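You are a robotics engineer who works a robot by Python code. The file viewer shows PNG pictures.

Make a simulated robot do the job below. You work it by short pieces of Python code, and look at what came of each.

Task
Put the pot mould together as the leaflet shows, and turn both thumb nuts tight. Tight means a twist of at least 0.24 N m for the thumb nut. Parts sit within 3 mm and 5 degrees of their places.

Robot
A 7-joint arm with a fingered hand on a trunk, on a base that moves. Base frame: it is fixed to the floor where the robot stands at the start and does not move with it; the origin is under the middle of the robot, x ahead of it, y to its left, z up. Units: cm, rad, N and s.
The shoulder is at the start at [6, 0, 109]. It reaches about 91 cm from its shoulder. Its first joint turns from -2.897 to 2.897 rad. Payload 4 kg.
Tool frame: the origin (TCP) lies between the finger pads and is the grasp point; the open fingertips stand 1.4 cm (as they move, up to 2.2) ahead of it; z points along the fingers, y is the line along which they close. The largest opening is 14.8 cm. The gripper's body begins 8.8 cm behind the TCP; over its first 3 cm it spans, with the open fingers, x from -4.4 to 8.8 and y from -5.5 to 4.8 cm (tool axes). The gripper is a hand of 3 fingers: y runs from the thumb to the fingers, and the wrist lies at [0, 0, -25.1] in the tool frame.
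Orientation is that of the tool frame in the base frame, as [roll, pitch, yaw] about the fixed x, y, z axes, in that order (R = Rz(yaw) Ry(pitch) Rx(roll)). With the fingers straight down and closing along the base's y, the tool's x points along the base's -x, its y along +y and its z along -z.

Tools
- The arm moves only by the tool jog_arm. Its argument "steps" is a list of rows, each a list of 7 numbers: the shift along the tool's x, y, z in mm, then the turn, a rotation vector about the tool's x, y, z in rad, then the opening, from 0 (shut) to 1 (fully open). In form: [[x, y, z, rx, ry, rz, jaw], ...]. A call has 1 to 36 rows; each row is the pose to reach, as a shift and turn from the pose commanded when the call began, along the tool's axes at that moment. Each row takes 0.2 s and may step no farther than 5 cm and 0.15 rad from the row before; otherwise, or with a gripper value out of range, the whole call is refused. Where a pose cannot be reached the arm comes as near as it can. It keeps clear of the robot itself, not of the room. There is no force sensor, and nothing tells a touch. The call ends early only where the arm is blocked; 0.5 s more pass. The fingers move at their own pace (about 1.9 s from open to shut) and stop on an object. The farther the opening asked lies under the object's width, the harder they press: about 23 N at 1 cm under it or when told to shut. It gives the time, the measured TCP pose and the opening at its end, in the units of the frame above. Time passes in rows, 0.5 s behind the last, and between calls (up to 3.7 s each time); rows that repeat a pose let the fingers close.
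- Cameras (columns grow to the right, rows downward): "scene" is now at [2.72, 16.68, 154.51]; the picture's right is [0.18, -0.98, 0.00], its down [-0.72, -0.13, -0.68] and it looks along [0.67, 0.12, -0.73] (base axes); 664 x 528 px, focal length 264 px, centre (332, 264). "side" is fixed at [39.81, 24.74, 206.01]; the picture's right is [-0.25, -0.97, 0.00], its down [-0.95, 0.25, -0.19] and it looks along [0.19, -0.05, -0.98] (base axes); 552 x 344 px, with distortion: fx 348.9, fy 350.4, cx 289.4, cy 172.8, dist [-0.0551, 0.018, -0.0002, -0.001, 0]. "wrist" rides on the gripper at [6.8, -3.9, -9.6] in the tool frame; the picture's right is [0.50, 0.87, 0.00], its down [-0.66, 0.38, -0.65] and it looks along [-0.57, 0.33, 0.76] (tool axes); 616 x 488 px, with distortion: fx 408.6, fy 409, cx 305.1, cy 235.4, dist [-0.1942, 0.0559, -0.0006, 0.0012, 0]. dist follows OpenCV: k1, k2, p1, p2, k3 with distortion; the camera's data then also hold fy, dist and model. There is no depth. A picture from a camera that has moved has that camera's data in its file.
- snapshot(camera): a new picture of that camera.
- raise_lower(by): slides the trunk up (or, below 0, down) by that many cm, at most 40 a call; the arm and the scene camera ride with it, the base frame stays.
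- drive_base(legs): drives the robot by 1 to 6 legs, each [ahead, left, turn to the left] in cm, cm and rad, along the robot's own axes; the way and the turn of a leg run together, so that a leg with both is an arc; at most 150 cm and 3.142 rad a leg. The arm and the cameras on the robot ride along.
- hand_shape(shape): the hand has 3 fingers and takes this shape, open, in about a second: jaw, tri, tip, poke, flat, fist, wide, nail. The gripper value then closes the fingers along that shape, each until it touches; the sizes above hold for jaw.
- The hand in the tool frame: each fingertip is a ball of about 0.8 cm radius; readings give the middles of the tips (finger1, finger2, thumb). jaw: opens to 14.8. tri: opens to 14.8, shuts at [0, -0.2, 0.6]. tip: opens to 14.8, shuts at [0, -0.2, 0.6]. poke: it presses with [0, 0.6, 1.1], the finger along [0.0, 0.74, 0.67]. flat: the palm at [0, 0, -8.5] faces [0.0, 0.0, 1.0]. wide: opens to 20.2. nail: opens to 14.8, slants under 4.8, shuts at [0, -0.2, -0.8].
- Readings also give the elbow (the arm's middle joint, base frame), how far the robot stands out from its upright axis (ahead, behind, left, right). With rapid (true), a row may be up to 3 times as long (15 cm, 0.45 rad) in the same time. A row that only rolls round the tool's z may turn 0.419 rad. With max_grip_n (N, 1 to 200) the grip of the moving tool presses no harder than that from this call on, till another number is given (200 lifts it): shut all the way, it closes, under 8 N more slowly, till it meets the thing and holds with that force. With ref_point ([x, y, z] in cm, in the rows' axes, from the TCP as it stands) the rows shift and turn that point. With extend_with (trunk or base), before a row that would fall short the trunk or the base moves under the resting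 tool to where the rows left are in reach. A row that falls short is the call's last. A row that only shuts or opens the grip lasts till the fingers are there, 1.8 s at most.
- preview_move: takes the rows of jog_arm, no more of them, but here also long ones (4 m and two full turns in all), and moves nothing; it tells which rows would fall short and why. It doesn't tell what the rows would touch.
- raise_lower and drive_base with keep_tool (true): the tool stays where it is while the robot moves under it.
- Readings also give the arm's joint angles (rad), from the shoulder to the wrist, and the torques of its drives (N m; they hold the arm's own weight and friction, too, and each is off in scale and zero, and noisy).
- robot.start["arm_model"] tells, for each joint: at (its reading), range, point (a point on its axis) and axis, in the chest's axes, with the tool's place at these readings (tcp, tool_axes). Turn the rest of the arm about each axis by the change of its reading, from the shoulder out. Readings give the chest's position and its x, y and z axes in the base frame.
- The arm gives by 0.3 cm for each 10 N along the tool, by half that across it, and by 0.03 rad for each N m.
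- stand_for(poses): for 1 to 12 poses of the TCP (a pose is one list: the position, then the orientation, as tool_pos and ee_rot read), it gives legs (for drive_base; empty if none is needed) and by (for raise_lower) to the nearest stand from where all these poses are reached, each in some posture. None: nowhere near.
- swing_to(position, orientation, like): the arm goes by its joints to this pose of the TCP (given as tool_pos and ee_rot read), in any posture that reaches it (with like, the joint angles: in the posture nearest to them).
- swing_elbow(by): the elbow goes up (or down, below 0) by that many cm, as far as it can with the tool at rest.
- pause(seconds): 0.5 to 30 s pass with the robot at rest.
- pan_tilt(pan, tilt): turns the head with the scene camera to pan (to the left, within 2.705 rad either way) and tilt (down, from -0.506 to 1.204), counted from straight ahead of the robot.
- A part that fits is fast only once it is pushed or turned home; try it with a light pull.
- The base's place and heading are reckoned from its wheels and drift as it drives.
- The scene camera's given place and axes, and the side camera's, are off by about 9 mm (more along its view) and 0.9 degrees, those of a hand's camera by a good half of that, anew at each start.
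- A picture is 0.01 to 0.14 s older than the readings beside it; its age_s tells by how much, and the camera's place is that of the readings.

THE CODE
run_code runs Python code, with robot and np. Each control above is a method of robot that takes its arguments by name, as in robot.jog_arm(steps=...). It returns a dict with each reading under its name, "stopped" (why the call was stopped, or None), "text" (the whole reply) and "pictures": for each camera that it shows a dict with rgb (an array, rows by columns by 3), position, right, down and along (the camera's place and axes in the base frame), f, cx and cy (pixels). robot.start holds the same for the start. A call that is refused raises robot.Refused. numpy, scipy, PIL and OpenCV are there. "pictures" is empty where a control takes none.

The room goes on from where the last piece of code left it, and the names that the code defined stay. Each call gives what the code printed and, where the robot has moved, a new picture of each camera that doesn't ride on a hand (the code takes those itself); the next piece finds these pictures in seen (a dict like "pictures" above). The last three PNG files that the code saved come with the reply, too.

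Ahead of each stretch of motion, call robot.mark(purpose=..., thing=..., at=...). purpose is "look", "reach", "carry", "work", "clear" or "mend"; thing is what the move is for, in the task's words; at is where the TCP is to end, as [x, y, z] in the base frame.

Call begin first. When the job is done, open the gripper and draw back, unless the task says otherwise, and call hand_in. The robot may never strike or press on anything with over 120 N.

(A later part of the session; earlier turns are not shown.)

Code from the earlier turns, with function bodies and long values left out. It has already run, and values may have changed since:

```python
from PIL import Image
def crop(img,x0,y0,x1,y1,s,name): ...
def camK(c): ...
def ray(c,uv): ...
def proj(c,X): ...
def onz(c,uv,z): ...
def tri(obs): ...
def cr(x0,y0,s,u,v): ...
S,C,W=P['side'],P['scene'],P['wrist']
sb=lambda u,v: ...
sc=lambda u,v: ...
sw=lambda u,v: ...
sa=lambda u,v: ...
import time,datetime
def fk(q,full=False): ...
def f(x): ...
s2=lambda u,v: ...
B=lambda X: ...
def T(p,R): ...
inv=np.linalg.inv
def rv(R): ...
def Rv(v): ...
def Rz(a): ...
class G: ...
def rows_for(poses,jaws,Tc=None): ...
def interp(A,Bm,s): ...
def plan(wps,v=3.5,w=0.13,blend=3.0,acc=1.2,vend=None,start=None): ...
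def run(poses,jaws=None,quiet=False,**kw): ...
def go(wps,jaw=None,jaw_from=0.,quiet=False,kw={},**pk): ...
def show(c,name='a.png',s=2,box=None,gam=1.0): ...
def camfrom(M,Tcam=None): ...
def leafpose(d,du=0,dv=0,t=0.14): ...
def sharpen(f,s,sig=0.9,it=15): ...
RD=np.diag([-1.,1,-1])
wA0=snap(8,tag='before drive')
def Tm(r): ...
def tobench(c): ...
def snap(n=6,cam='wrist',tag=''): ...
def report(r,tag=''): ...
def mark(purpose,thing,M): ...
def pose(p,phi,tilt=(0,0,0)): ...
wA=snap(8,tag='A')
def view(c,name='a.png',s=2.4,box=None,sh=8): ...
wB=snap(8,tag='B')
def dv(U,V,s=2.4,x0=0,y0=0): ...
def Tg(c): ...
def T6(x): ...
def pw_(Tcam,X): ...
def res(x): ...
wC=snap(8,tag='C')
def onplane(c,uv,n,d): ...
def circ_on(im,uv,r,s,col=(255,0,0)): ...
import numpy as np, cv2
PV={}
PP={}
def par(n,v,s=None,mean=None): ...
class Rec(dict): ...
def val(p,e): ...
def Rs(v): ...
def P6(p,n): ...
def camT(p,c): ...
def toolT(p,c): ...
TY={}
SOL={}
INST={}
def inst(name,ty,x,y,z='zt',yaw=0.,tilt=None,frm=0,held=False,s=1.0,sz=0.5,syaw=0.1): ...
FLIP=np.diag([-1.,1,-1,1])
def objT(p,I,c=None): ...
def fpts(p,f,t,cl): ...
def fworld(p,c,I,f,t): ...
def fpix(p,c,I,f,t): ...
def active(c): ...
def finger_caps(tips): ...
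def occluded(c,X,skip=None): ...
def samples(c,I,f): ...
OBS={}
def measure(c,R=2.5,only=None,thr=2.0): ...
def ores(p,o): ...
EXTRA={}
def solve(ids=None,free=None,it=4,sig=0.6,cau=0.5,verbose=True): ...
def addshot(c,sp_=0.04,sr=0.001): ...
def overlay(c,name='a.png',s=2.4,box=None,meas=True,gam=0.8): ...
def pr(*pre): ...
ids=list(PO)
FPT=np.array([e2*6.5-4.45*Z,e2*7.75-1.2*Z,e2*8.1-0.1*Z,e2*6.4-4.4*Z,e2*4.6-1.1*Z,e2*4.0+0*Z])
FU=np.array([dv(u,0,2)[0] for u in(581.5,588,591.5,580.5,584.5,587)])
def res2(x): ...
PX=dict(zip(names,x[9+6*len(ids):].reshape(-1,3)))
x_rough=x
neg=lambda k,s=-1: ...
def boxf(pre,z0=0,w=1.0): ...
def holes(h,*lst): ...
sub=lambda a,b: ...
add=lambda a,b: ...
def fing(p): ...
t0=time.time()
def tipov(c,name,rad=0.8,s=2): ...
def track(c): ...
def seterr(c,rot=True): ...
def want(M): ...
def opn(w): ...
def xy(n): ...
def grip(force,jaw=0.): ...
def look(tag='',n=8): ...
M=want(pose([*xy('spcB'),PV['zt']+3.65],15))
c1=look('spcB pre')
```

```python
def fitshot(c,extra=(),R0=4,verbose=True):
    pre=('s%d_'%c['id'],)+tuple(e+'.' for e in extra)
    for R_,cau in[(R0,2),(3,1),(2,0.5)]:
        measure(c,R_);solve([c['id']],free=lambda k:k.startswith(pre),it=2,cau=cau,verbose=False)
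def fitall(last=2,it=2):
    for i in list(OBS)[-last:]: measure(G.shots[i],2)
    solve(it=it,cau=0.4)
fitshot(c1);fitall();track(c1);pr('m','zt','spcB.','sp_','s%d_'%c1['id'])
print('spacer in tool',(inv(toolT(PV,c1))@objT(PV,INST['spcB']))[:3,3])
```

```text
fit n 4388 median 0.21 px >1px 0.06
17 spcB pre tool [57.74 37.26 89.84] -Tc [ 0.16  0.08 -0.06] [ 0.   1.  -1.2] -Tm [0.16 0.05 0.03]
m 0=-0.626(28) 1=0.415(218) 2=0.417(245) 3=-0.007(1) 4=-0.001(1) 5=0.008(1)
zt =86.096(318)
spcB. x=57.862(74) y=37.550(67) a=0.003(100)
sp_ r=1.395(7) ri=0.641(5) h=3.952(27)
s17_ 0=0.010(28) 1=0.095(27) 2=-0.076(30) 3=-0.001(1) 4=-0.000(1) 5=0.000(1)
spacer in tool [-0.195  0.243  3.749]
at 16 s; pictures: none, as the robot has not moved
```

```python
for c in (wA,wB,wC,c1):
    M=c['Tg']@G.TNi;print(c['id'],'given-Tc',(M[:3,3]-c['Tc'][:3,3]).round(2),(1000*rv(M[:3,:3]@c['Tc'][:3,:3].T)).round(1),'Tm-Tc',(c['Tm'][:3,3]-c['Tc'][:3,3]).round(2),(1000*rv(c['Tm'][:3,:3]@c['Tc'][:3,:3].T)).round(1))
for i in range(6): par('tc%d'%i,0,0.2 if i<3 else 0.003);par('tm%d'%i,0,0.1 if i<3 else 0.002)
def posepri(c):
    def f(p):
        M=toolT(p,c);Mm=M@P6(p,'tm')
        out=[(Mm[:3,3]-c['Tm'][:3,3])/0.08,rv(Mm[:3,:3]@c['Tm'][:3,:3].T)/0.0016]
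        if not c.get('pre') and not c.get('load'):
            out+=[(M[:3,3]-c['Tc'][:3,3]-[p['tc0'],p['tc1'],p['tc2']])/0.09,(rv(M[:3,:3]@c['Tc'][:3,:3].T)-[p['tc3'],p['tc4'],p['tc5']])/0.003]
        return np.concatenate(out)
    EXTRA['pose%d'%c['id']]=f
def addshot(c,sp_=0.07,sr=0.0014):
    c['Tg']=Tg(c)
    for i in range(6): par('s%d_%d'%(c['id'],i),0,sp_ if i<3 else sr)
    OBS[c['id']]=[];posepri(c)
for i in OBS:
    for j in range(6): PP['s%d_%d'%(i,j)]=(0,0.07 if j<3 else 0.0014)
    posepri(G.shots[i])
fitall(6);pr('m','zt','spcB.','sp_','tc','tm','D')
for c in (wA,wB,wC,c1): track(c);pr('s%d_'%c['id'])
print('spacer in tool',(inv(toolT(PV,c1))@objT(PV,INST['spcB']))[:3,3])
```

```text
10 given-Tc [0.12 0.13 0.16] [-0.5 -0.1  0.1] Tm-Tc [0. 0. 0.] [0. 0. 0.]
13 given-Tc [ 0.17  0.07 -0.08] [-0.3 -4.7 -1.6] Tm-Tc [ 0.11  0.09 -0.22] [-1.9 -3.9  0.4]
14 given-Tc [ 0.14  0.25 -0.11] [-0.2  0.9  0.2] Tm-Tc [ 0.09  0.14 -0.32] [0.3 1.1 0.8]
17 given-Tc [ 0.13  0.05 -0.2 ] [-0.8  2.1 -1. ] Tm-Tc [-0.01  0.03 -0.1 ] [1.3 1.4 0.8]
fit n 4361 median 0.20 px >1px 0.05
m 0=-0.639(31) 1=0.418(220) 2=0.361(246) 3=-0.007(1) 4=-0.001(2) 5=0.007(2)
zt =86.176(318)
spcB. x=57.778(79) y=37.483(72) a=0.001(100)
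sp_ r=1.389(7) ri=0.641(4) h=3.958(27)
tc 0=0.099(53) 1=0.109(53) 2=-0.083(52) 3=-0.000(1) 4=0.000(1) 5=-0.000(1)
tm 0=0.032(40) 1=-0.044(40) 2=0.051(40) 3=-0.000(1) 4=-0.000(1) 5=-0.000(1)
D =8.484(18)
10 A tool [ 56.43  11.7  110.01] -Tc [0.1  0.08 0.01] [-1.2  0.3 -0. ] -Tm [0.1  0.08 0.01]
s10_ 0=-0.039(45) 1=-0.115(42) 2=0.100(40) 3=0.000(1) 4=-0.001(1) 5=-0.000(1)
13 B tool [ 55.63  28.11 102.86] -Tc [ 0.13  0.11 -0.14] [-1.  -1.3 -1.7] -Tm [0.02 0.01 0.08]
s13_ 0=0.037(36) 1=-0.014(35) 2=0.040(34) 3=0.003(1) 4=0.001(1) 5=0.001(1)
14 C tool [57.13 37.66 96.33] -Tc [ 0.08  0.21 -0.17] [-0.1  0.7  1.4] -Tm [-0.01  0.07  0.15]
s14_ 0=0.013(37) 1=-0.098(37) 2=0.004(37) 3=-0.000(1) 4=0.001(1) 5=-0.001(1)
17 spcB pre tool [57.69 37.25 89.87] -Tc [ 0.11  0.07 -0.04] [-0.   1.4 -0.7] -Tm [0.12 0.04 0.06]
s17_ 0=0.022(37) 1=0.084(37) 2=-0.123(39) 3=-0.001(1) 4=0.000(1) 5=-0.000(1)
spacer in tool [-0.146  0.204  3.694]
at 16 s; pictures: none, as the robot has not moved
```

```python
seterr(c1,False)
M=want(pose([*xy('spcB'),PV['zt']+3.68],15))
run([M,M],[G.jaw,0.],max_grip_n=12)
c2=look('spcB grip');view(c2,'a.png',2)
```

```text
t 17.1 pos [57.67 37.44 89.71] err [-0.    0.02 -0.19] [0.001 0.001 0.001] w 2.22 tips [[1.72, 1.05, 0.62], [-1.71, 1.04, 0.62], [-0.03, -1.85, 0.63]] stop None
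at 17 s; pictures: scene, side, a.png
```

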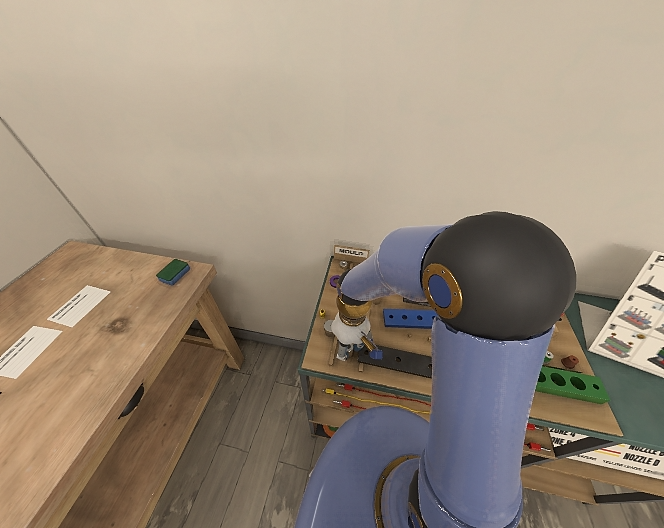

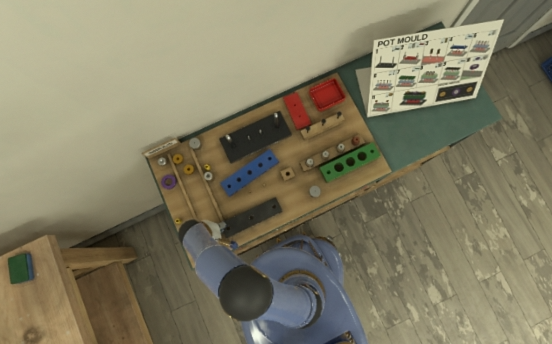

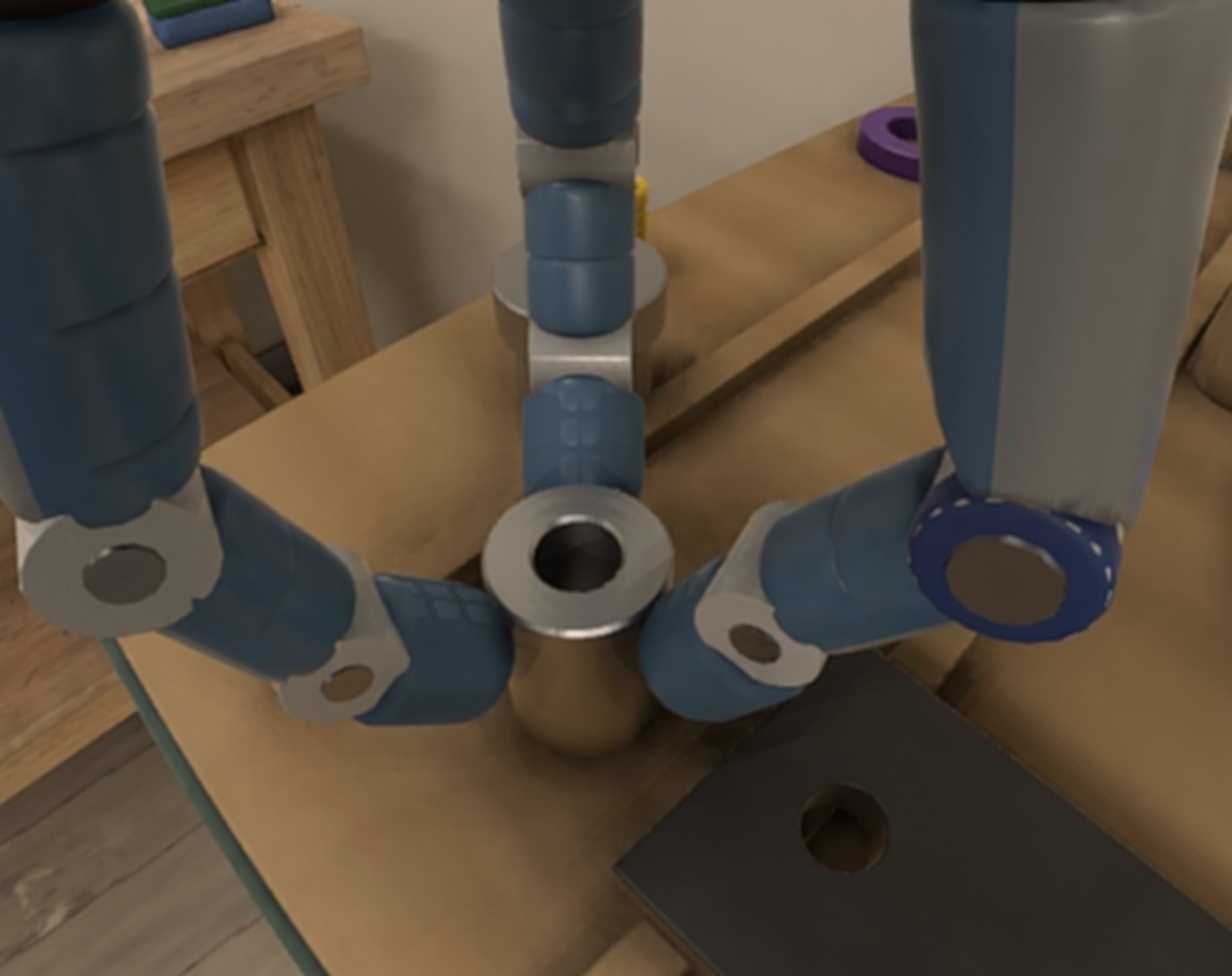

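```python
def circum(t):
    t=np.array(t,float)[:,:2];A=2*(t[1:]-t[0]);b=(t[1:]**2).sum(1)-(t[0]**2).sum();c=np.linalg.solve(A,b);return c,np.linalg.norm(t[0]-c)
def hold(n,c,rnd=True,new=None,st=0.03):
    I=INST[n];I['to']=c['id']-1;M=inv(toolT(PV,c)@FLIP)@objT(PV,I,c);new=new or n+'_h'
    a=np.arctan2(M[1,0],M[0,0]);tl=rv(M[:3,:3]@Rz(-a))
    J=inst(new,I['ty'],M[0,3],M[1,3],z=M[2,3],yaw=a,tilt=(tl[0],tl[1],st),frm=c['id'],held=True,s=0.4,sz=0.1)
    if rnd:
        cc,_=circum(c['r']['fingertips']);zz=-np.mean(np.array(c['r']['fingertips'])[:,2])
        def f(p):
            M=objT(p,J);q=M[:3,3]+M[:3,2]*(zz-M[2,3]);return (q[:2]-[-cc[0],cc[1]])/0.05
        EXTRA['cc'+new]=f
    return J
def camtool():
    X_=G.TN@P6(PV,'m');c=dict(W);c.update(position=X_[:3,3],right=X_[:3,0],down=X_[:3,1],along=X_[:3,2]);return c
print(onplane(camtool(),dv(1005,580,2),[1,0,0],1.1),onplane(camtool(),dv(755,643,2),[1,0,0],0.95))
G.RK=[4.2,4.9,6.2,6.5]
hold('spcB',c2);fitshot(c2,['spcB_h']);fitall();pr('m','zt','spcB_h.','sp_');track(c2)
overlay(c2,'a.png',4,(180,200,430,420))
```

```text
[ 1.1   -5.021 -4.329] [ 0.95  -3.01  -1.581]
fit n 4552 median 0.20 px >1px 0.05
m 0=-0.644(27) 1=0.554(74) 2=0.229(93) 3=-0.007(1) 4=-0.001(1) 5=0.007(1)
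zt =86.306(112)
spcB_h. x=0.058(48) y=0.103(45) z=-3.555(95) a=-0.261(98) tx=0.014(10) ty=-0.013(8)
sp_ r=1.390(6) ri=0.644(3) h=3.971(26)
18 spcB grip tool [57.76 37.45 89.81] -Tc [ 0.09  0.03 -0.09] [ 0.2  1.2 -0.4] -Tm [0.09 0.01 0.1 ]
at 17 s; pictures: a.png
```

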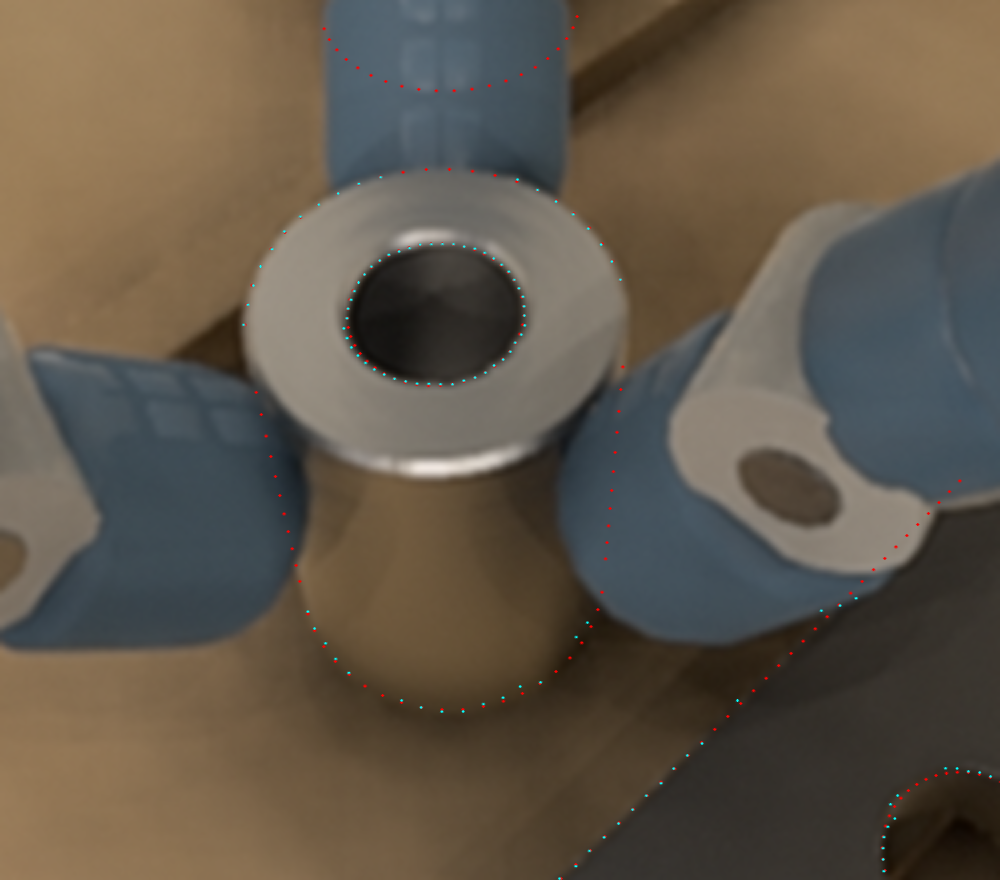

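```python
def hold(n,c,rnd=True,new=None,st=0.03,link=0.05):
    I=INST[n];I['to']=c['id']-1;M=inv(toolT(PV,c)@FLIP)@objT(PV,I,c);new=new or n+'_h'
    a=np.arctan2(M[1,0],M[0,0]);tl=rv(M[:3,:3]@Rz(-a))
    J=inst(new,I['ty'],M[0,3],M[1,3],z=M[2,3],yaw=a,tilt=(tl[0],tl[1],st),frm=c['id'],held=True,s=0.5,sz=1.0)
    if link and not I['held']: EXTRA['lk'+new]=lambda p:(objT(p,J,c)[2,3]-objT(p,I,c)[2,3])/link
    if rnd:
        cc,_=circum(c['r']['fingertips']);zz=-np.mean(np.array(c['r']['fingertips'])[:,2])
        def f(p):
            M=objT(p,J);q=M[:3,3]+M[:3,2]*(zz-M[2,3]);return (q[:2]-[-cc[0],cc[1]])/0.05
        EXTRA['cc'+new]=f
    return J
hold('spcB',c2);fitshot(c2,['spcB_h'])
par('B_rtt',0.3,0.05);PV['B_hp']=10.0;PV['B_ht']=12.4;PV['B_hg']=3.7
for y in('D',neg('D')):
    TY['base']+=[('s',0,y,lambda p:p['B_h']+p['B_hp']+0.3,lambda p:p['B_h']+p['B_ht']-0.3,'B_rt','B_rt',0.6),('c',0,y,add('B_h','B_ht'),'B_rtt','back',0.6)]
fitall(7);fitall(7);pr('m','zt','spcB_h.','sp_','B_','base.','D')
overlay(wA,'a.png',7,(210,105,430,260),meas=False)
view(wA0,'b.png',8,(30,40,160,170))
```

```text
fit n 4534 median 0.20 px >1px 0.05
fit n 4578 median 0.19 px >1px 0.05
m 0=-0.643(27) 1=0.469(197) 2=0.357(231) 3=-0.006(1) 4=-0.000(1) 5=0.007(1)
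zt =86.139(301)
spcB_h. x=0.047(51) y=0.098(47) z=-3.698(301) a=-0.261(100) tx=0.012(10) ty=-0.010(10)
sp_ r=1.389(6) ri=0.644(3) h=3.975(26)
B_ L=23.828(44) W=9.710(41) h=1.547(27) rp=0.568(8) hp=10.300(300) rt=0.490(24) ht=12.516(56) rg=0.250(0) hg=3.700(0) rtt=0.311(43)
base. x=82.851(95) y=10.333(65) a=-0.020(2)
D =8.497(14)
at 17 s; pictures: a.png, b.png
```

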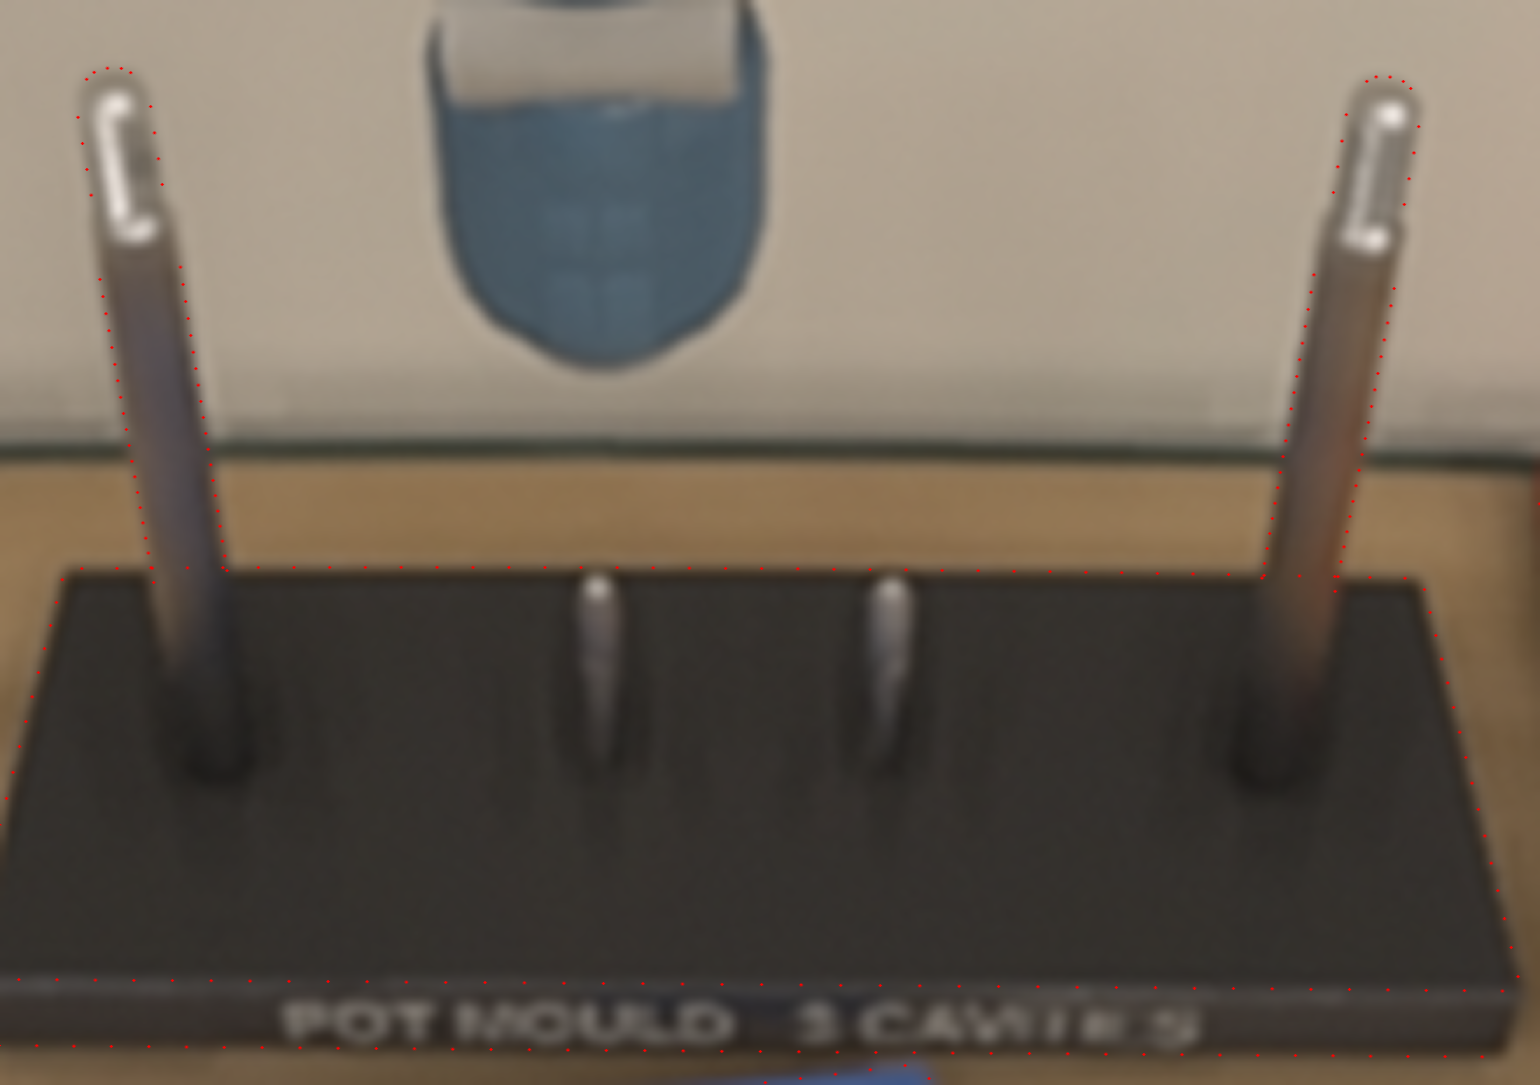

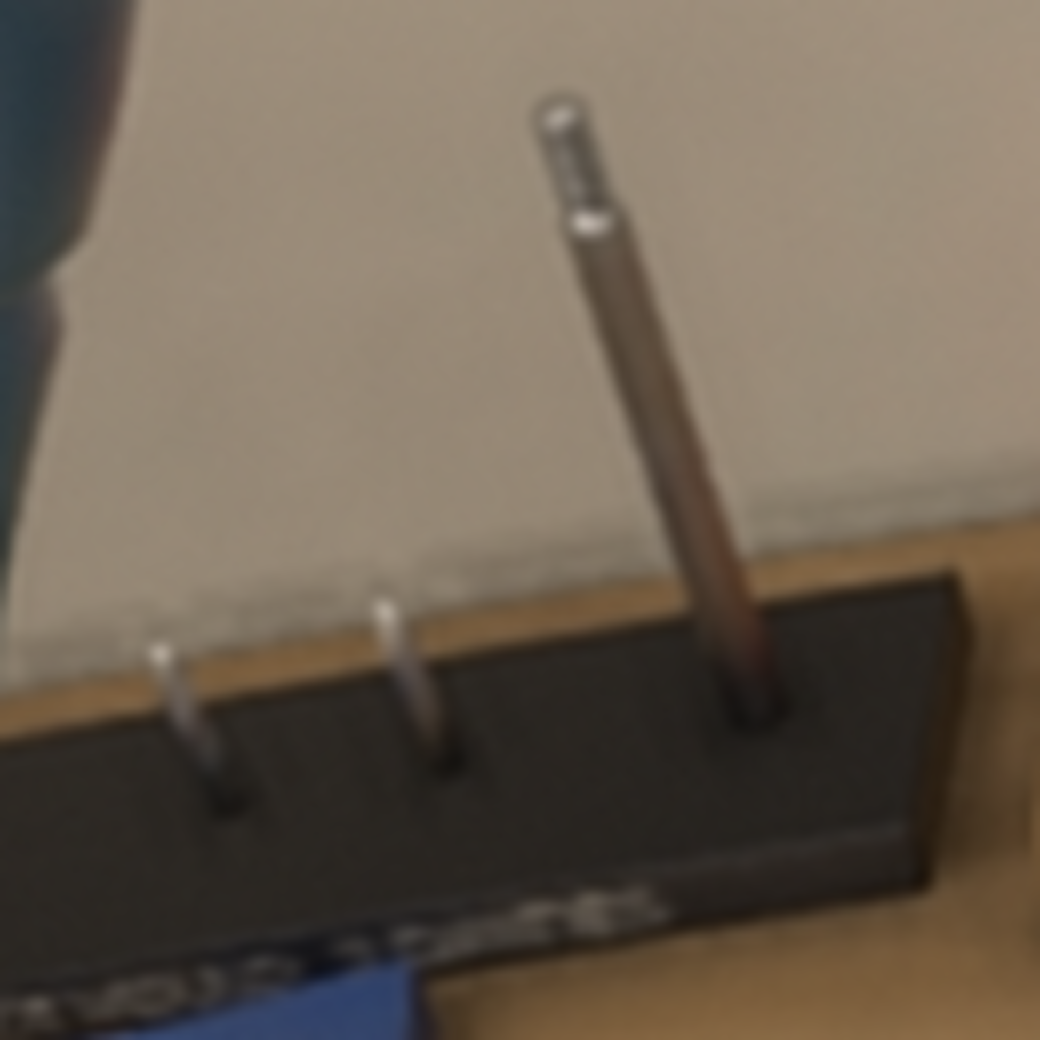

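```python
def bpt(y,z=0,x=0): return (objT(PV,INST['base'])@[x,y,z,1])[:3]
def tool_for(n,pos,phi=None,yaw=None,level=True):
    """tool pose that puts held part n's origin at pos, upright"""
    H=FLIP@objT(PV,INST[n])
    if yaw is None: yaw=np.radians(phi)+PV[n+'.a']
    if level: return T(pos,Rz(yaw))@inv(H)
    R=Rz(yaw-PV[n+'.a'])@RD;return T(np.array(pos)-R@H[:3,3],R)
def up(M,dz): M=M.copy();M[2,3]+=dz;return M
def tcerr(): G.e=np.array([PV['tc%d'%i] for i in range(3)]);G.er=np.zeros(3)
tcerr()
ztop=PV['B_h']+PV['B_ht']
Mh=want(tool_for('spcB_h',bpt(PV['D'],ztop+1.2),phi=15,level=False));print(Mh[:3,3])
mark('carry','spacer',Mh)
mid=interp(G.Tc,Mh,0.6);mid[2,3]=Mh[2,3]+0.3
go([up(G.Tc,6),mid,Mh],acc=0.9)
c3=look('spcB hover');fitshot(c3);view(c3,'a.png',2);overlay(c3,'b.png',2)
```

```text
[ 82.906  18.631 105.199]
 t 20.6 pos [ 82.83  18.59 105.05] err [-0.07 -0.04 -0.15] [0.001 0.003 0.001] w 2.22 tips [[1.65, 0.87, 0.54], [-1.71, 1.04, 0.62], [0.04, -1.79, 0.59]] stop None
at 21 s; pictures: scene, side, a.png, b.png
```

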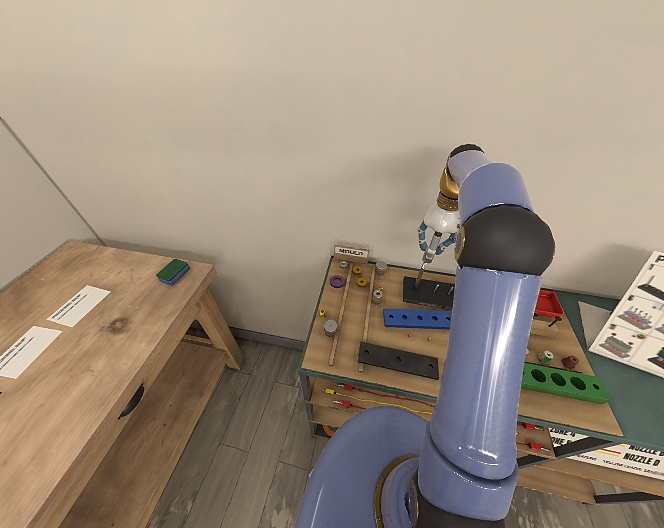

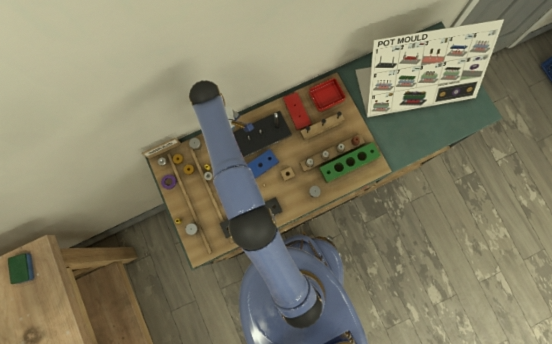

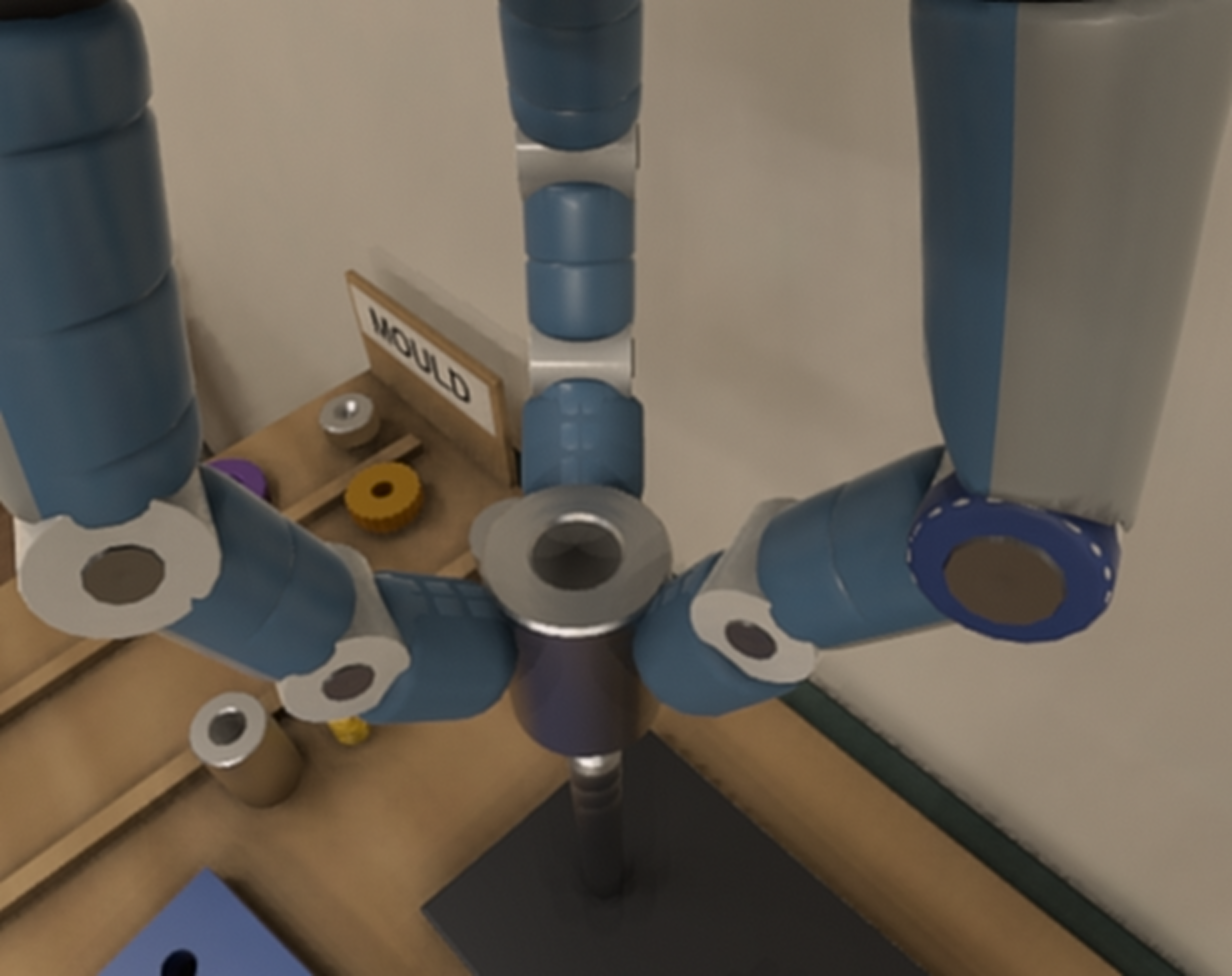

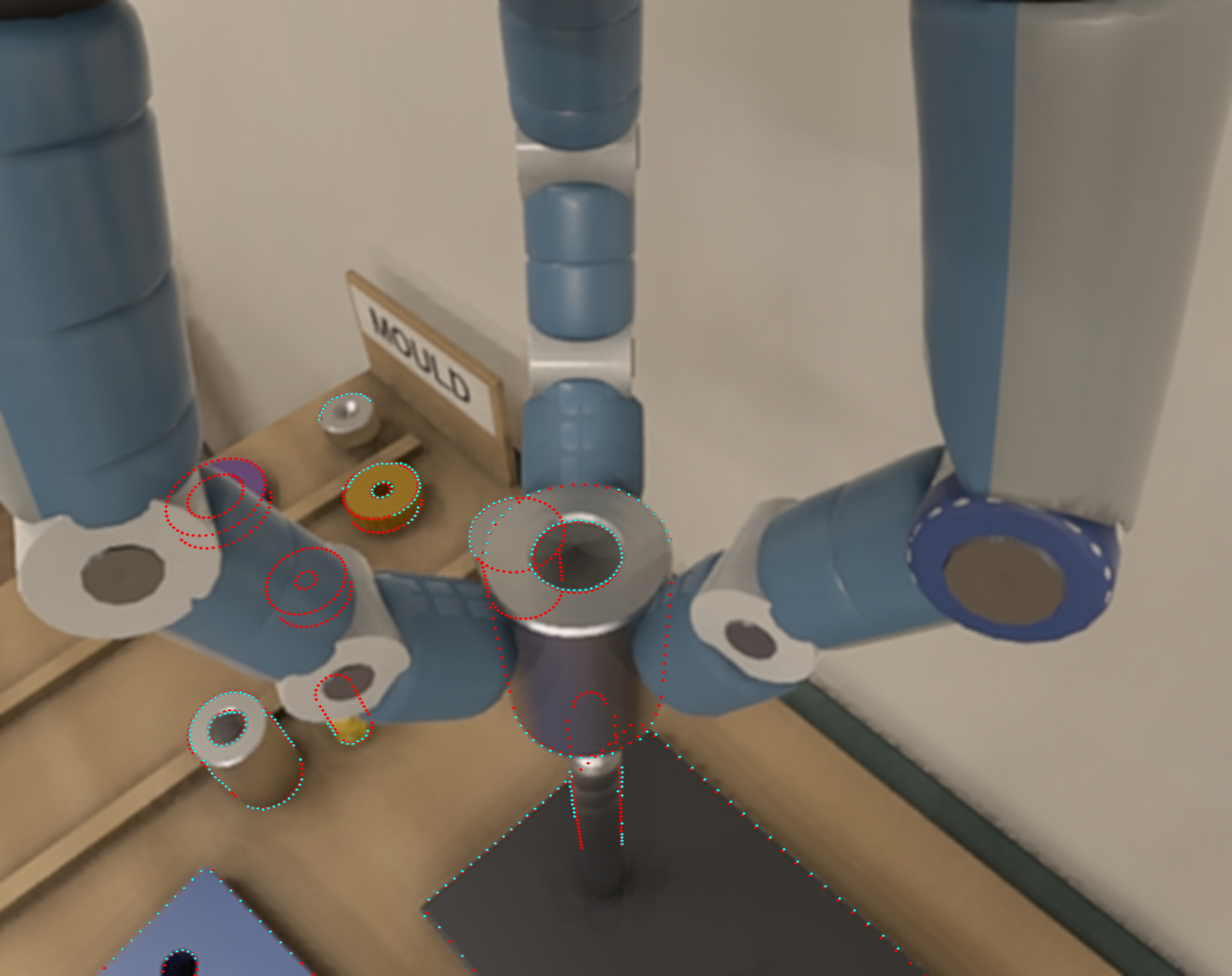

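```python
hold('spcB_h',c3,new='spcB_h2');fitshot(c3,['spcB_h2']);fitall(2);track(c3);pr('m','zt','spcB_h2.','base.','B_','tc')
def rel(n,c,ref='base'):
    M=inv(objT(PV,INST[ref]))@objT(PV,INST[n],c);print(n,'in',ref,M[:3,3],'rot',rv(M[:3,:3]@Rz(-np.arctan2(M[1,0],M[0,0])))[:2],'yaw',round(np.arctan2(M[1,0],M[0,0]),4));return M
rel('spcB_h2',c3);print(PV['D'])
# wall: back edge of the bench top and the sign
cam3=dict(W);X_=camT(PV,c3);cam3.update(position=X_[:3,3],right=X_[:3,0],down=X_[:3,1],along=X_[:3,2])
def bc(c):
    d=dict(W);X_=camT(PV,c);d.update(position=X_[:3,3],right=X_[:3,0],down=X_[:3,1],along=X_[:3,2]);return d
print(onz(bc(c3),dv(1000,830,2),PV['zt']-0.4),onz(bc(c3),dv(1000,858,2),PV['zt']))
print(tri([(bc(c3),dv(499,381,2)),(bc(wA),dv(292,320)),(bc(wB),dv(941,175))]),tri([(bc(c3),dv(347,273,2)),(bc(wA),dv(89,331))]))
overlay(c3,'a.png',5,(200,230,400,488),meas=False)
```

```text
fit n 4924 median 0.20 px >1px 0.05
19 spcB hover tool [ 82.9   18.65 105.1 ] -Tc [-0.    0.01 -0.1 ] [0.6 3.  0.8] -Tm [0.07 0.05 0.05]
m 0=-0.663(24) 1=0.459(186) 2=0.420(217) 3=-0.007(1) 4=0.001(1) 5=0.005(1)
zt =86.098(283)
spcB_h2. x=0.025(34) y=0.080(34) z=-3.691(284) a=-0.245(99) tx=0.001(7) ty=0.001(5)
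base. x=82.954(64) y=10.416(51) a=-0.018(2)
B_ L=23.854(35) W=9.757(33) h=1.537(25) rp=0.572(8) hp=10.300(300) rt=0.494(24) ht=12.523(55) rg=0.250(0) hg=3.700(0) rtt=0.310(43)
tc 0=0.073(44) 1=0.087(44) 2=-0.098(44) 3=-0.000(1) 4=0.001(1) 5=0.000(1)
spcB_h2 in base [-0.208  8.313 15.314] rot [0.001 0.005] yaw 0.0356
8.502526672110024
[94.639  9.867 85.698] [93.501  9.368 86.098]
(array([93.145, 35.198, 92.664]), [array([-0.5, -0.2]), array([1.1, 0.4]), array([-0.6, -0.7])]) (array([93.092, 47.35 , 92.802]), [array([0.1, 0.3]), array([-0.2, -0.2])])
at 21 s; pictures: a.png
```

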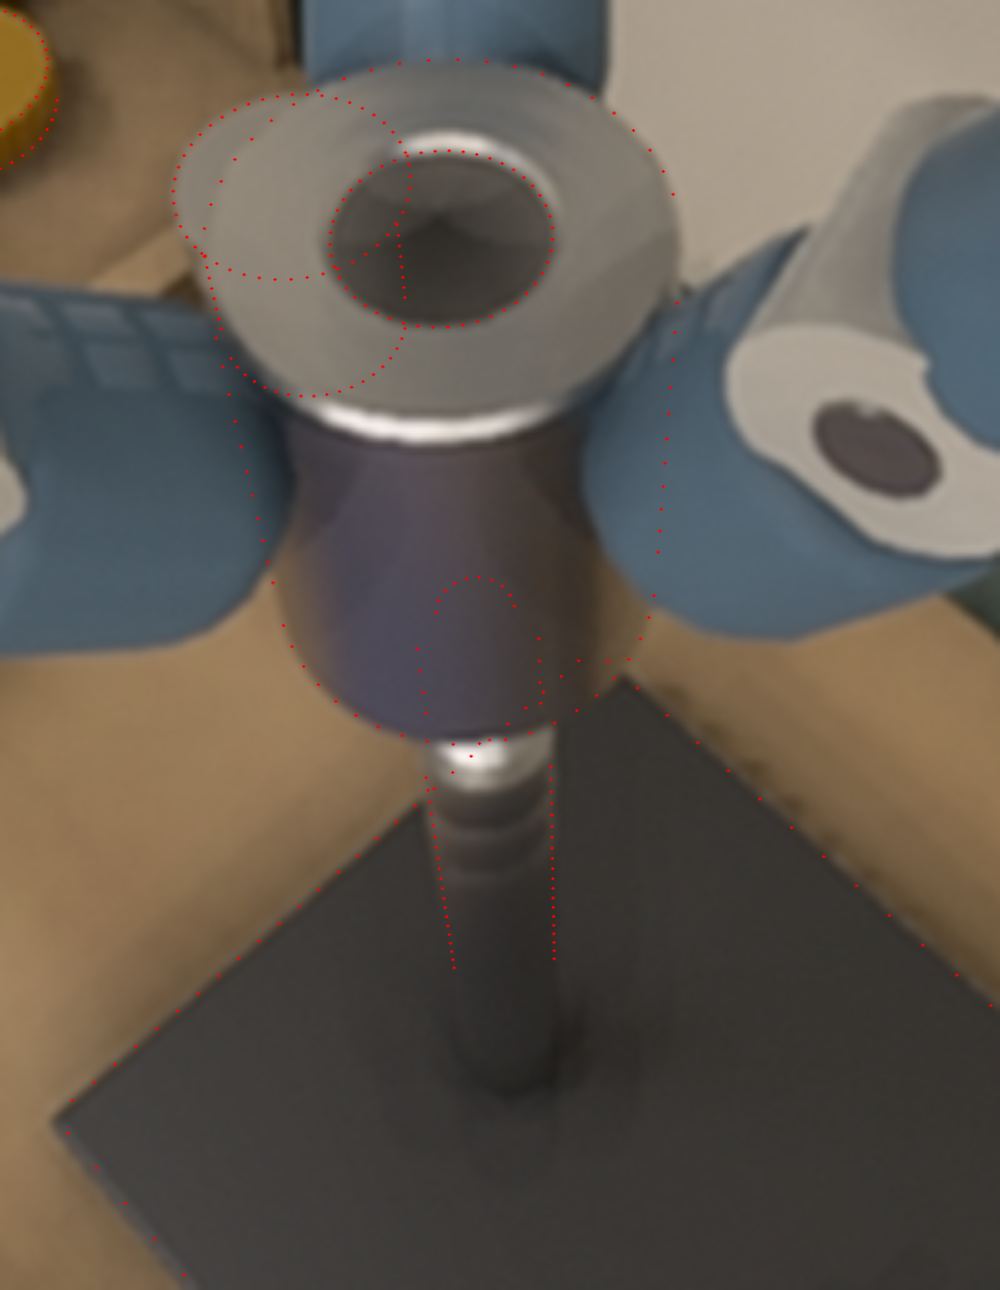

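```python
seterr(c3)
Ma=want(tool_for('spcB_h2',bpt(PV['D'],ztop+0.5),phi=15,level=False));Mb=want(tool_for('spcB_h2',bpt(PV['D'],ztop-1.3),phi=15,level=False))
mark('carry','spacer',up(Mb,-10.5))
go([Ma,Mb],v=0.7,acc=0.5,blend=0.2)
c4=look('spcB in');hold('spcB_h2',c4,new='spcB_h3');fitshot(c4,['spcB_h3']);fitall(1,1);track(c4);pr('spcB_h3.','base.');rel('spcB_h3',c4)
overlay(c4,'a.png',4,(180,230,420,488),meas=False)
```

```text
t 22.0 pos [ 83.25  19.04 102.61] err [ 0.15  0.22 -0.04] [ 0.003 -0.003 -0.001] w 2.21 tips [[1.65, 0.87, 0.54], [-1.66, 0.86, 0.57], [0.04, -1.79, 0.59]] stop None
fit n 5270 median 0.20 px >1px 0.05
20 spcB in tool [ 83.27  18.93 102.63] -Tc [ 0.17  0.11 -0.02] [ 2.3 -2.8  1.4] -Tm [ 0.02 -0.1   0.02]
spcB_h3. x=0.001(32) y=0.032(32) z=-3.665(271) a=-0.245(100) tx=-0.002(6) ty=0.007(5)
base. x=82.959(53) y=10.424(45) a=-0.018(2)
spcB_h3 in base [ 0.173  8.551 12.887] rot [-0.002  0.   ] yaw 0.0352
at 22 s; pictures: scene, side, a.png
```

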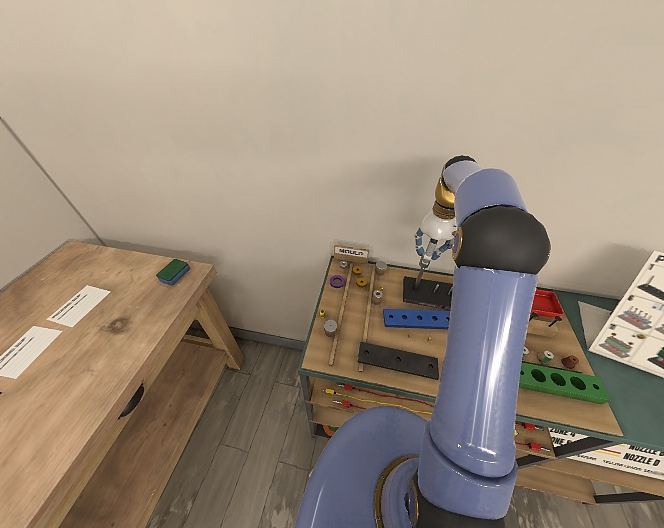

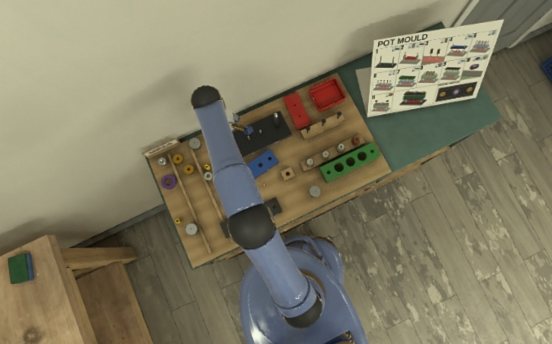

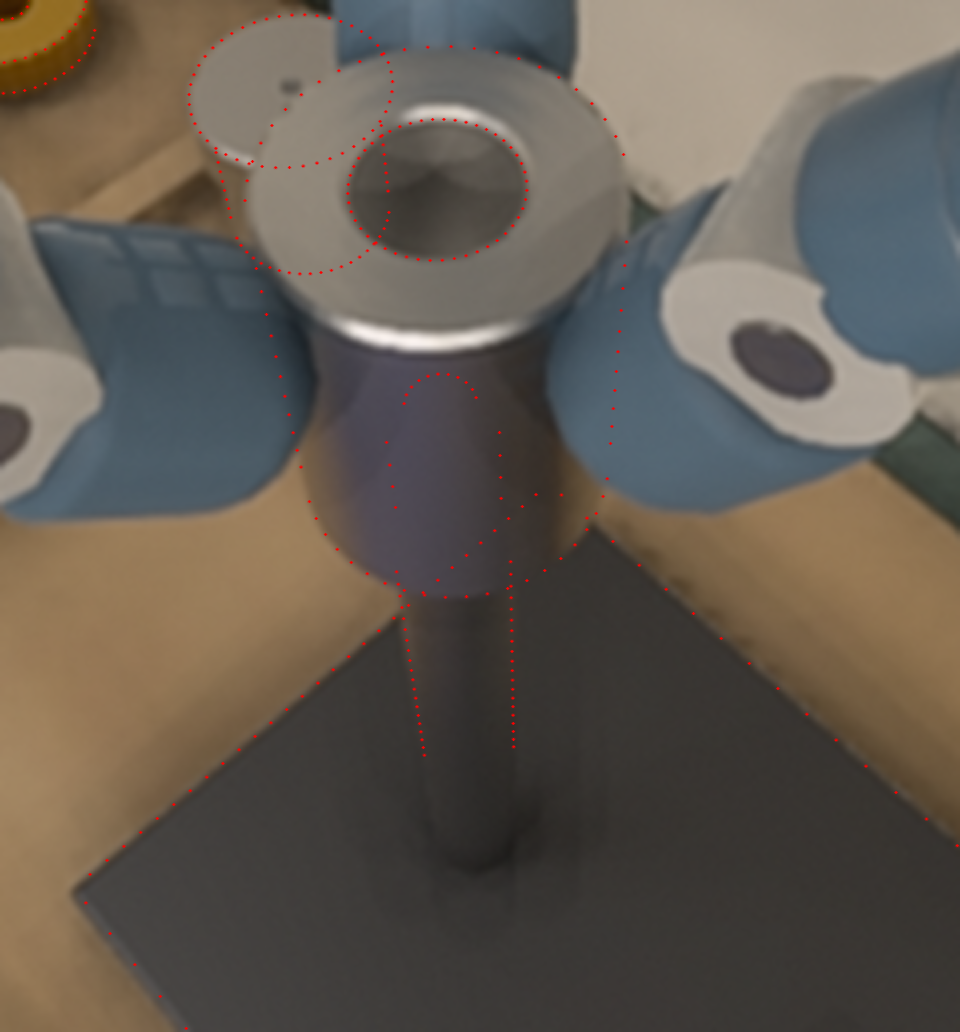

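```python
seterr(c4)
Ma=want(tool_for('spcB_h3',bpt(PV['D'],ztop-1.9),phi=15,level=False));Mb=want(tool_for('spcB_h3',bpt(PV['D'],PV['B_h']+0.9),phi=15,level=False))
p1,_=plan([Ma],v=0.3,acc=0.3);p2,_=plan([Mb],v=1.2,acc=0.4,start=Ma)
run(p1+p2)
c5=look('spcB down');hold('spcB_h3',c5,new='spcB_h4');fitshot(c5,['spcB_h4']);fitall(1,1);track(c5);pr('spcB_h4.','base.');rel('spcB_h4',c5)
overlay(c5,'a.png',2,meas=False);print(G.last['joint torques'])
```

```text
t 25.1 pos [83.02 18.88 92.02] err [ 0.06  0.1  -0.17] [0.004 0.001 0.002] w 2.21 tips [[1.65, 0.87, 0.54], [-1.73, 1.02, 0.58], [0.04, -1.79, 0.59]] stop None
fit n 5576 median 0.20 px >1px 0.06
21 spcB down tool [83.03 18.89 92.14] -Tc [ 0.08  0.11 -0.05] [2.6 0.9 1.5] -Tm [0.02 0.   0.12]
spcB_h4. x=0.104(56) y=0.011(50) z=-3.730(259) a=-0.245(100) tx=-0.014(13) ty=-0.013(12)
base. x=82.966(46) y=10.416(40) a=-0.018(2)
spcB_h4 in base [-0.006  8.51   2.365] rot [-0.01  -0.013] yaw 0.0356
[-0.24, -13.02, -0.43, -8.38, -0.12, -0.16, -0.08]
at 25 s; pictures: scene, side, a.png
```

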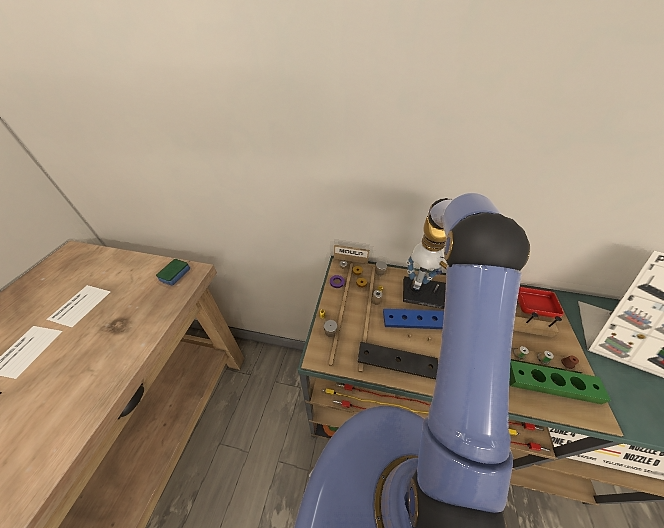

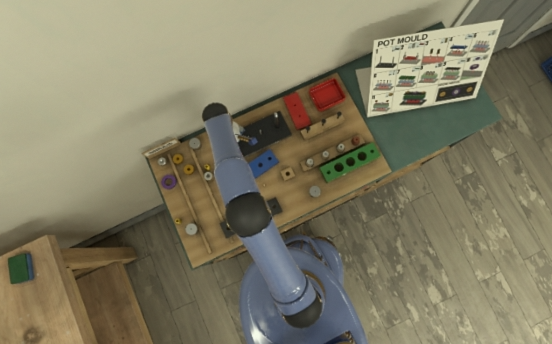

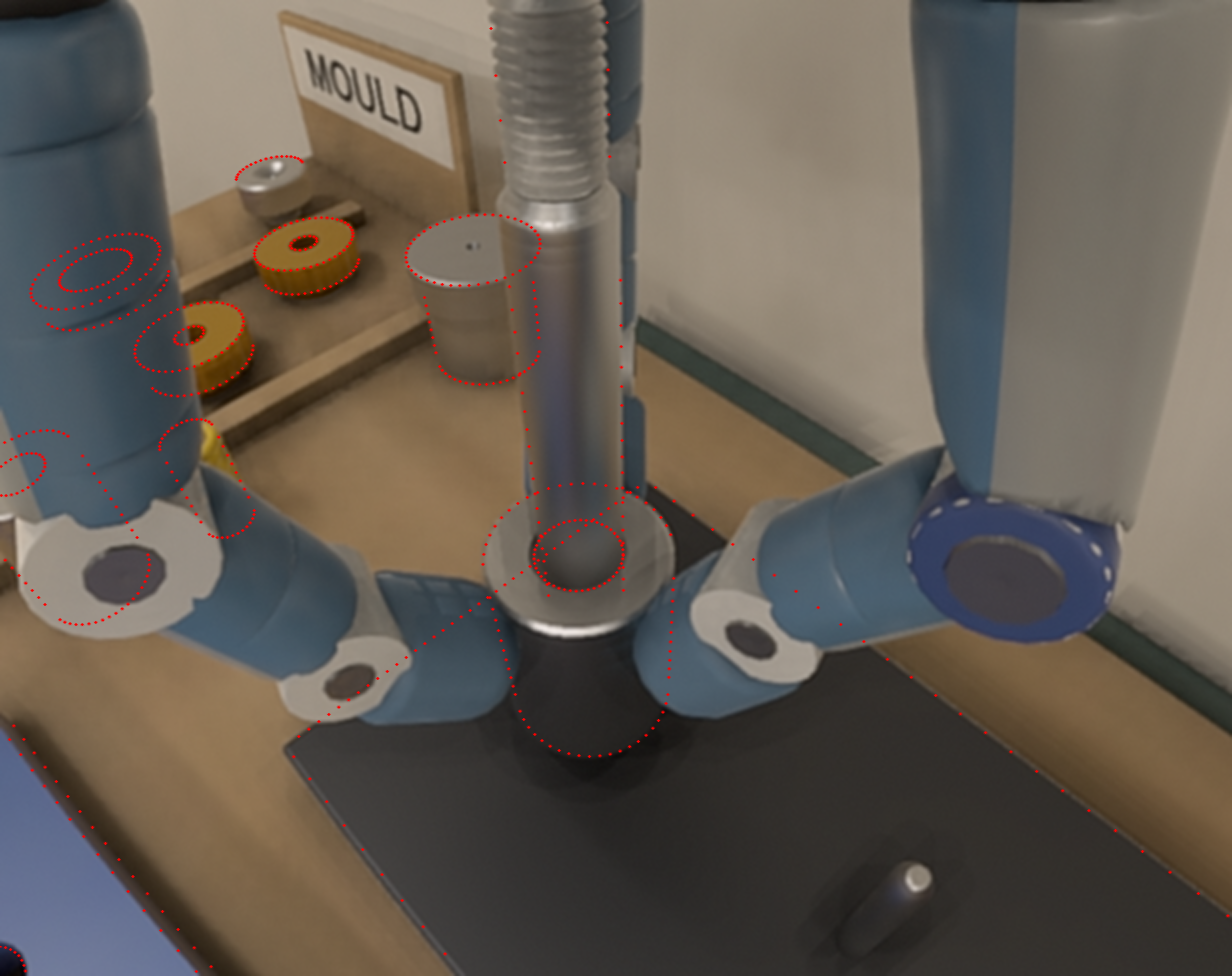

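```python
def placed(n,hn,ty,y,z,c_last,yaw=0.,x=0.,s=0.05):
    INST[hn]['to']=c_last['id'];I=inst(n,ty,x,y,z=z,yaw=yaw,frm=c_last['id']+1,s=s,syaw=0.005);I['on']='base';return I
mark('clear','spacer',up(G.Tc,10.5))
run([G.Tc.copy()]*3,[opn(2.2),opn(2.8),opn(4.8)],quiet=True)
placed('spcL','spcB_h4','spacer',PV['D'],'B_h',c5)
tcerr()
Mg=want(pose([*xy('spcA'),PV['zt']+3.95],15))
M0=up(G.Tc,11.2)
mark('reach','spacer',Mg)
go([M0,up(Mg,12.5),up(Mg,5)],v=3,acc=0.9,blend=2.0)
c6=look('spcA hover');fitshot(c6);fitall(1,1);track(c6);pr('spcA.');overlay(c6,'a.png',2,meas=False)
```

```text
t 29.8 pos [76.81 30.88 95.02] err [ 0.02  0.07 -0.06] [-0.002  0.002 -0.001] w 4.71 tips [[2.75, 1.59, 0.59], [-2.81, 1.66, 0.54], [0.02, -3.16, 0.6]] stop None
fit n 6004 median 0.20 px >1px 0.06
22 spcA hover tool [76.85 30.79 95.04] -Tc [ 0.05 -0.03 -0.05] [-2.6 -0.2 -0.4] -Tm [ 0.04 -0.1   0.02]
spcA. x=76.875(35) y=30.899(34) a=-0.001(100)
at 30 s; pictures: scene, side, a.png
```

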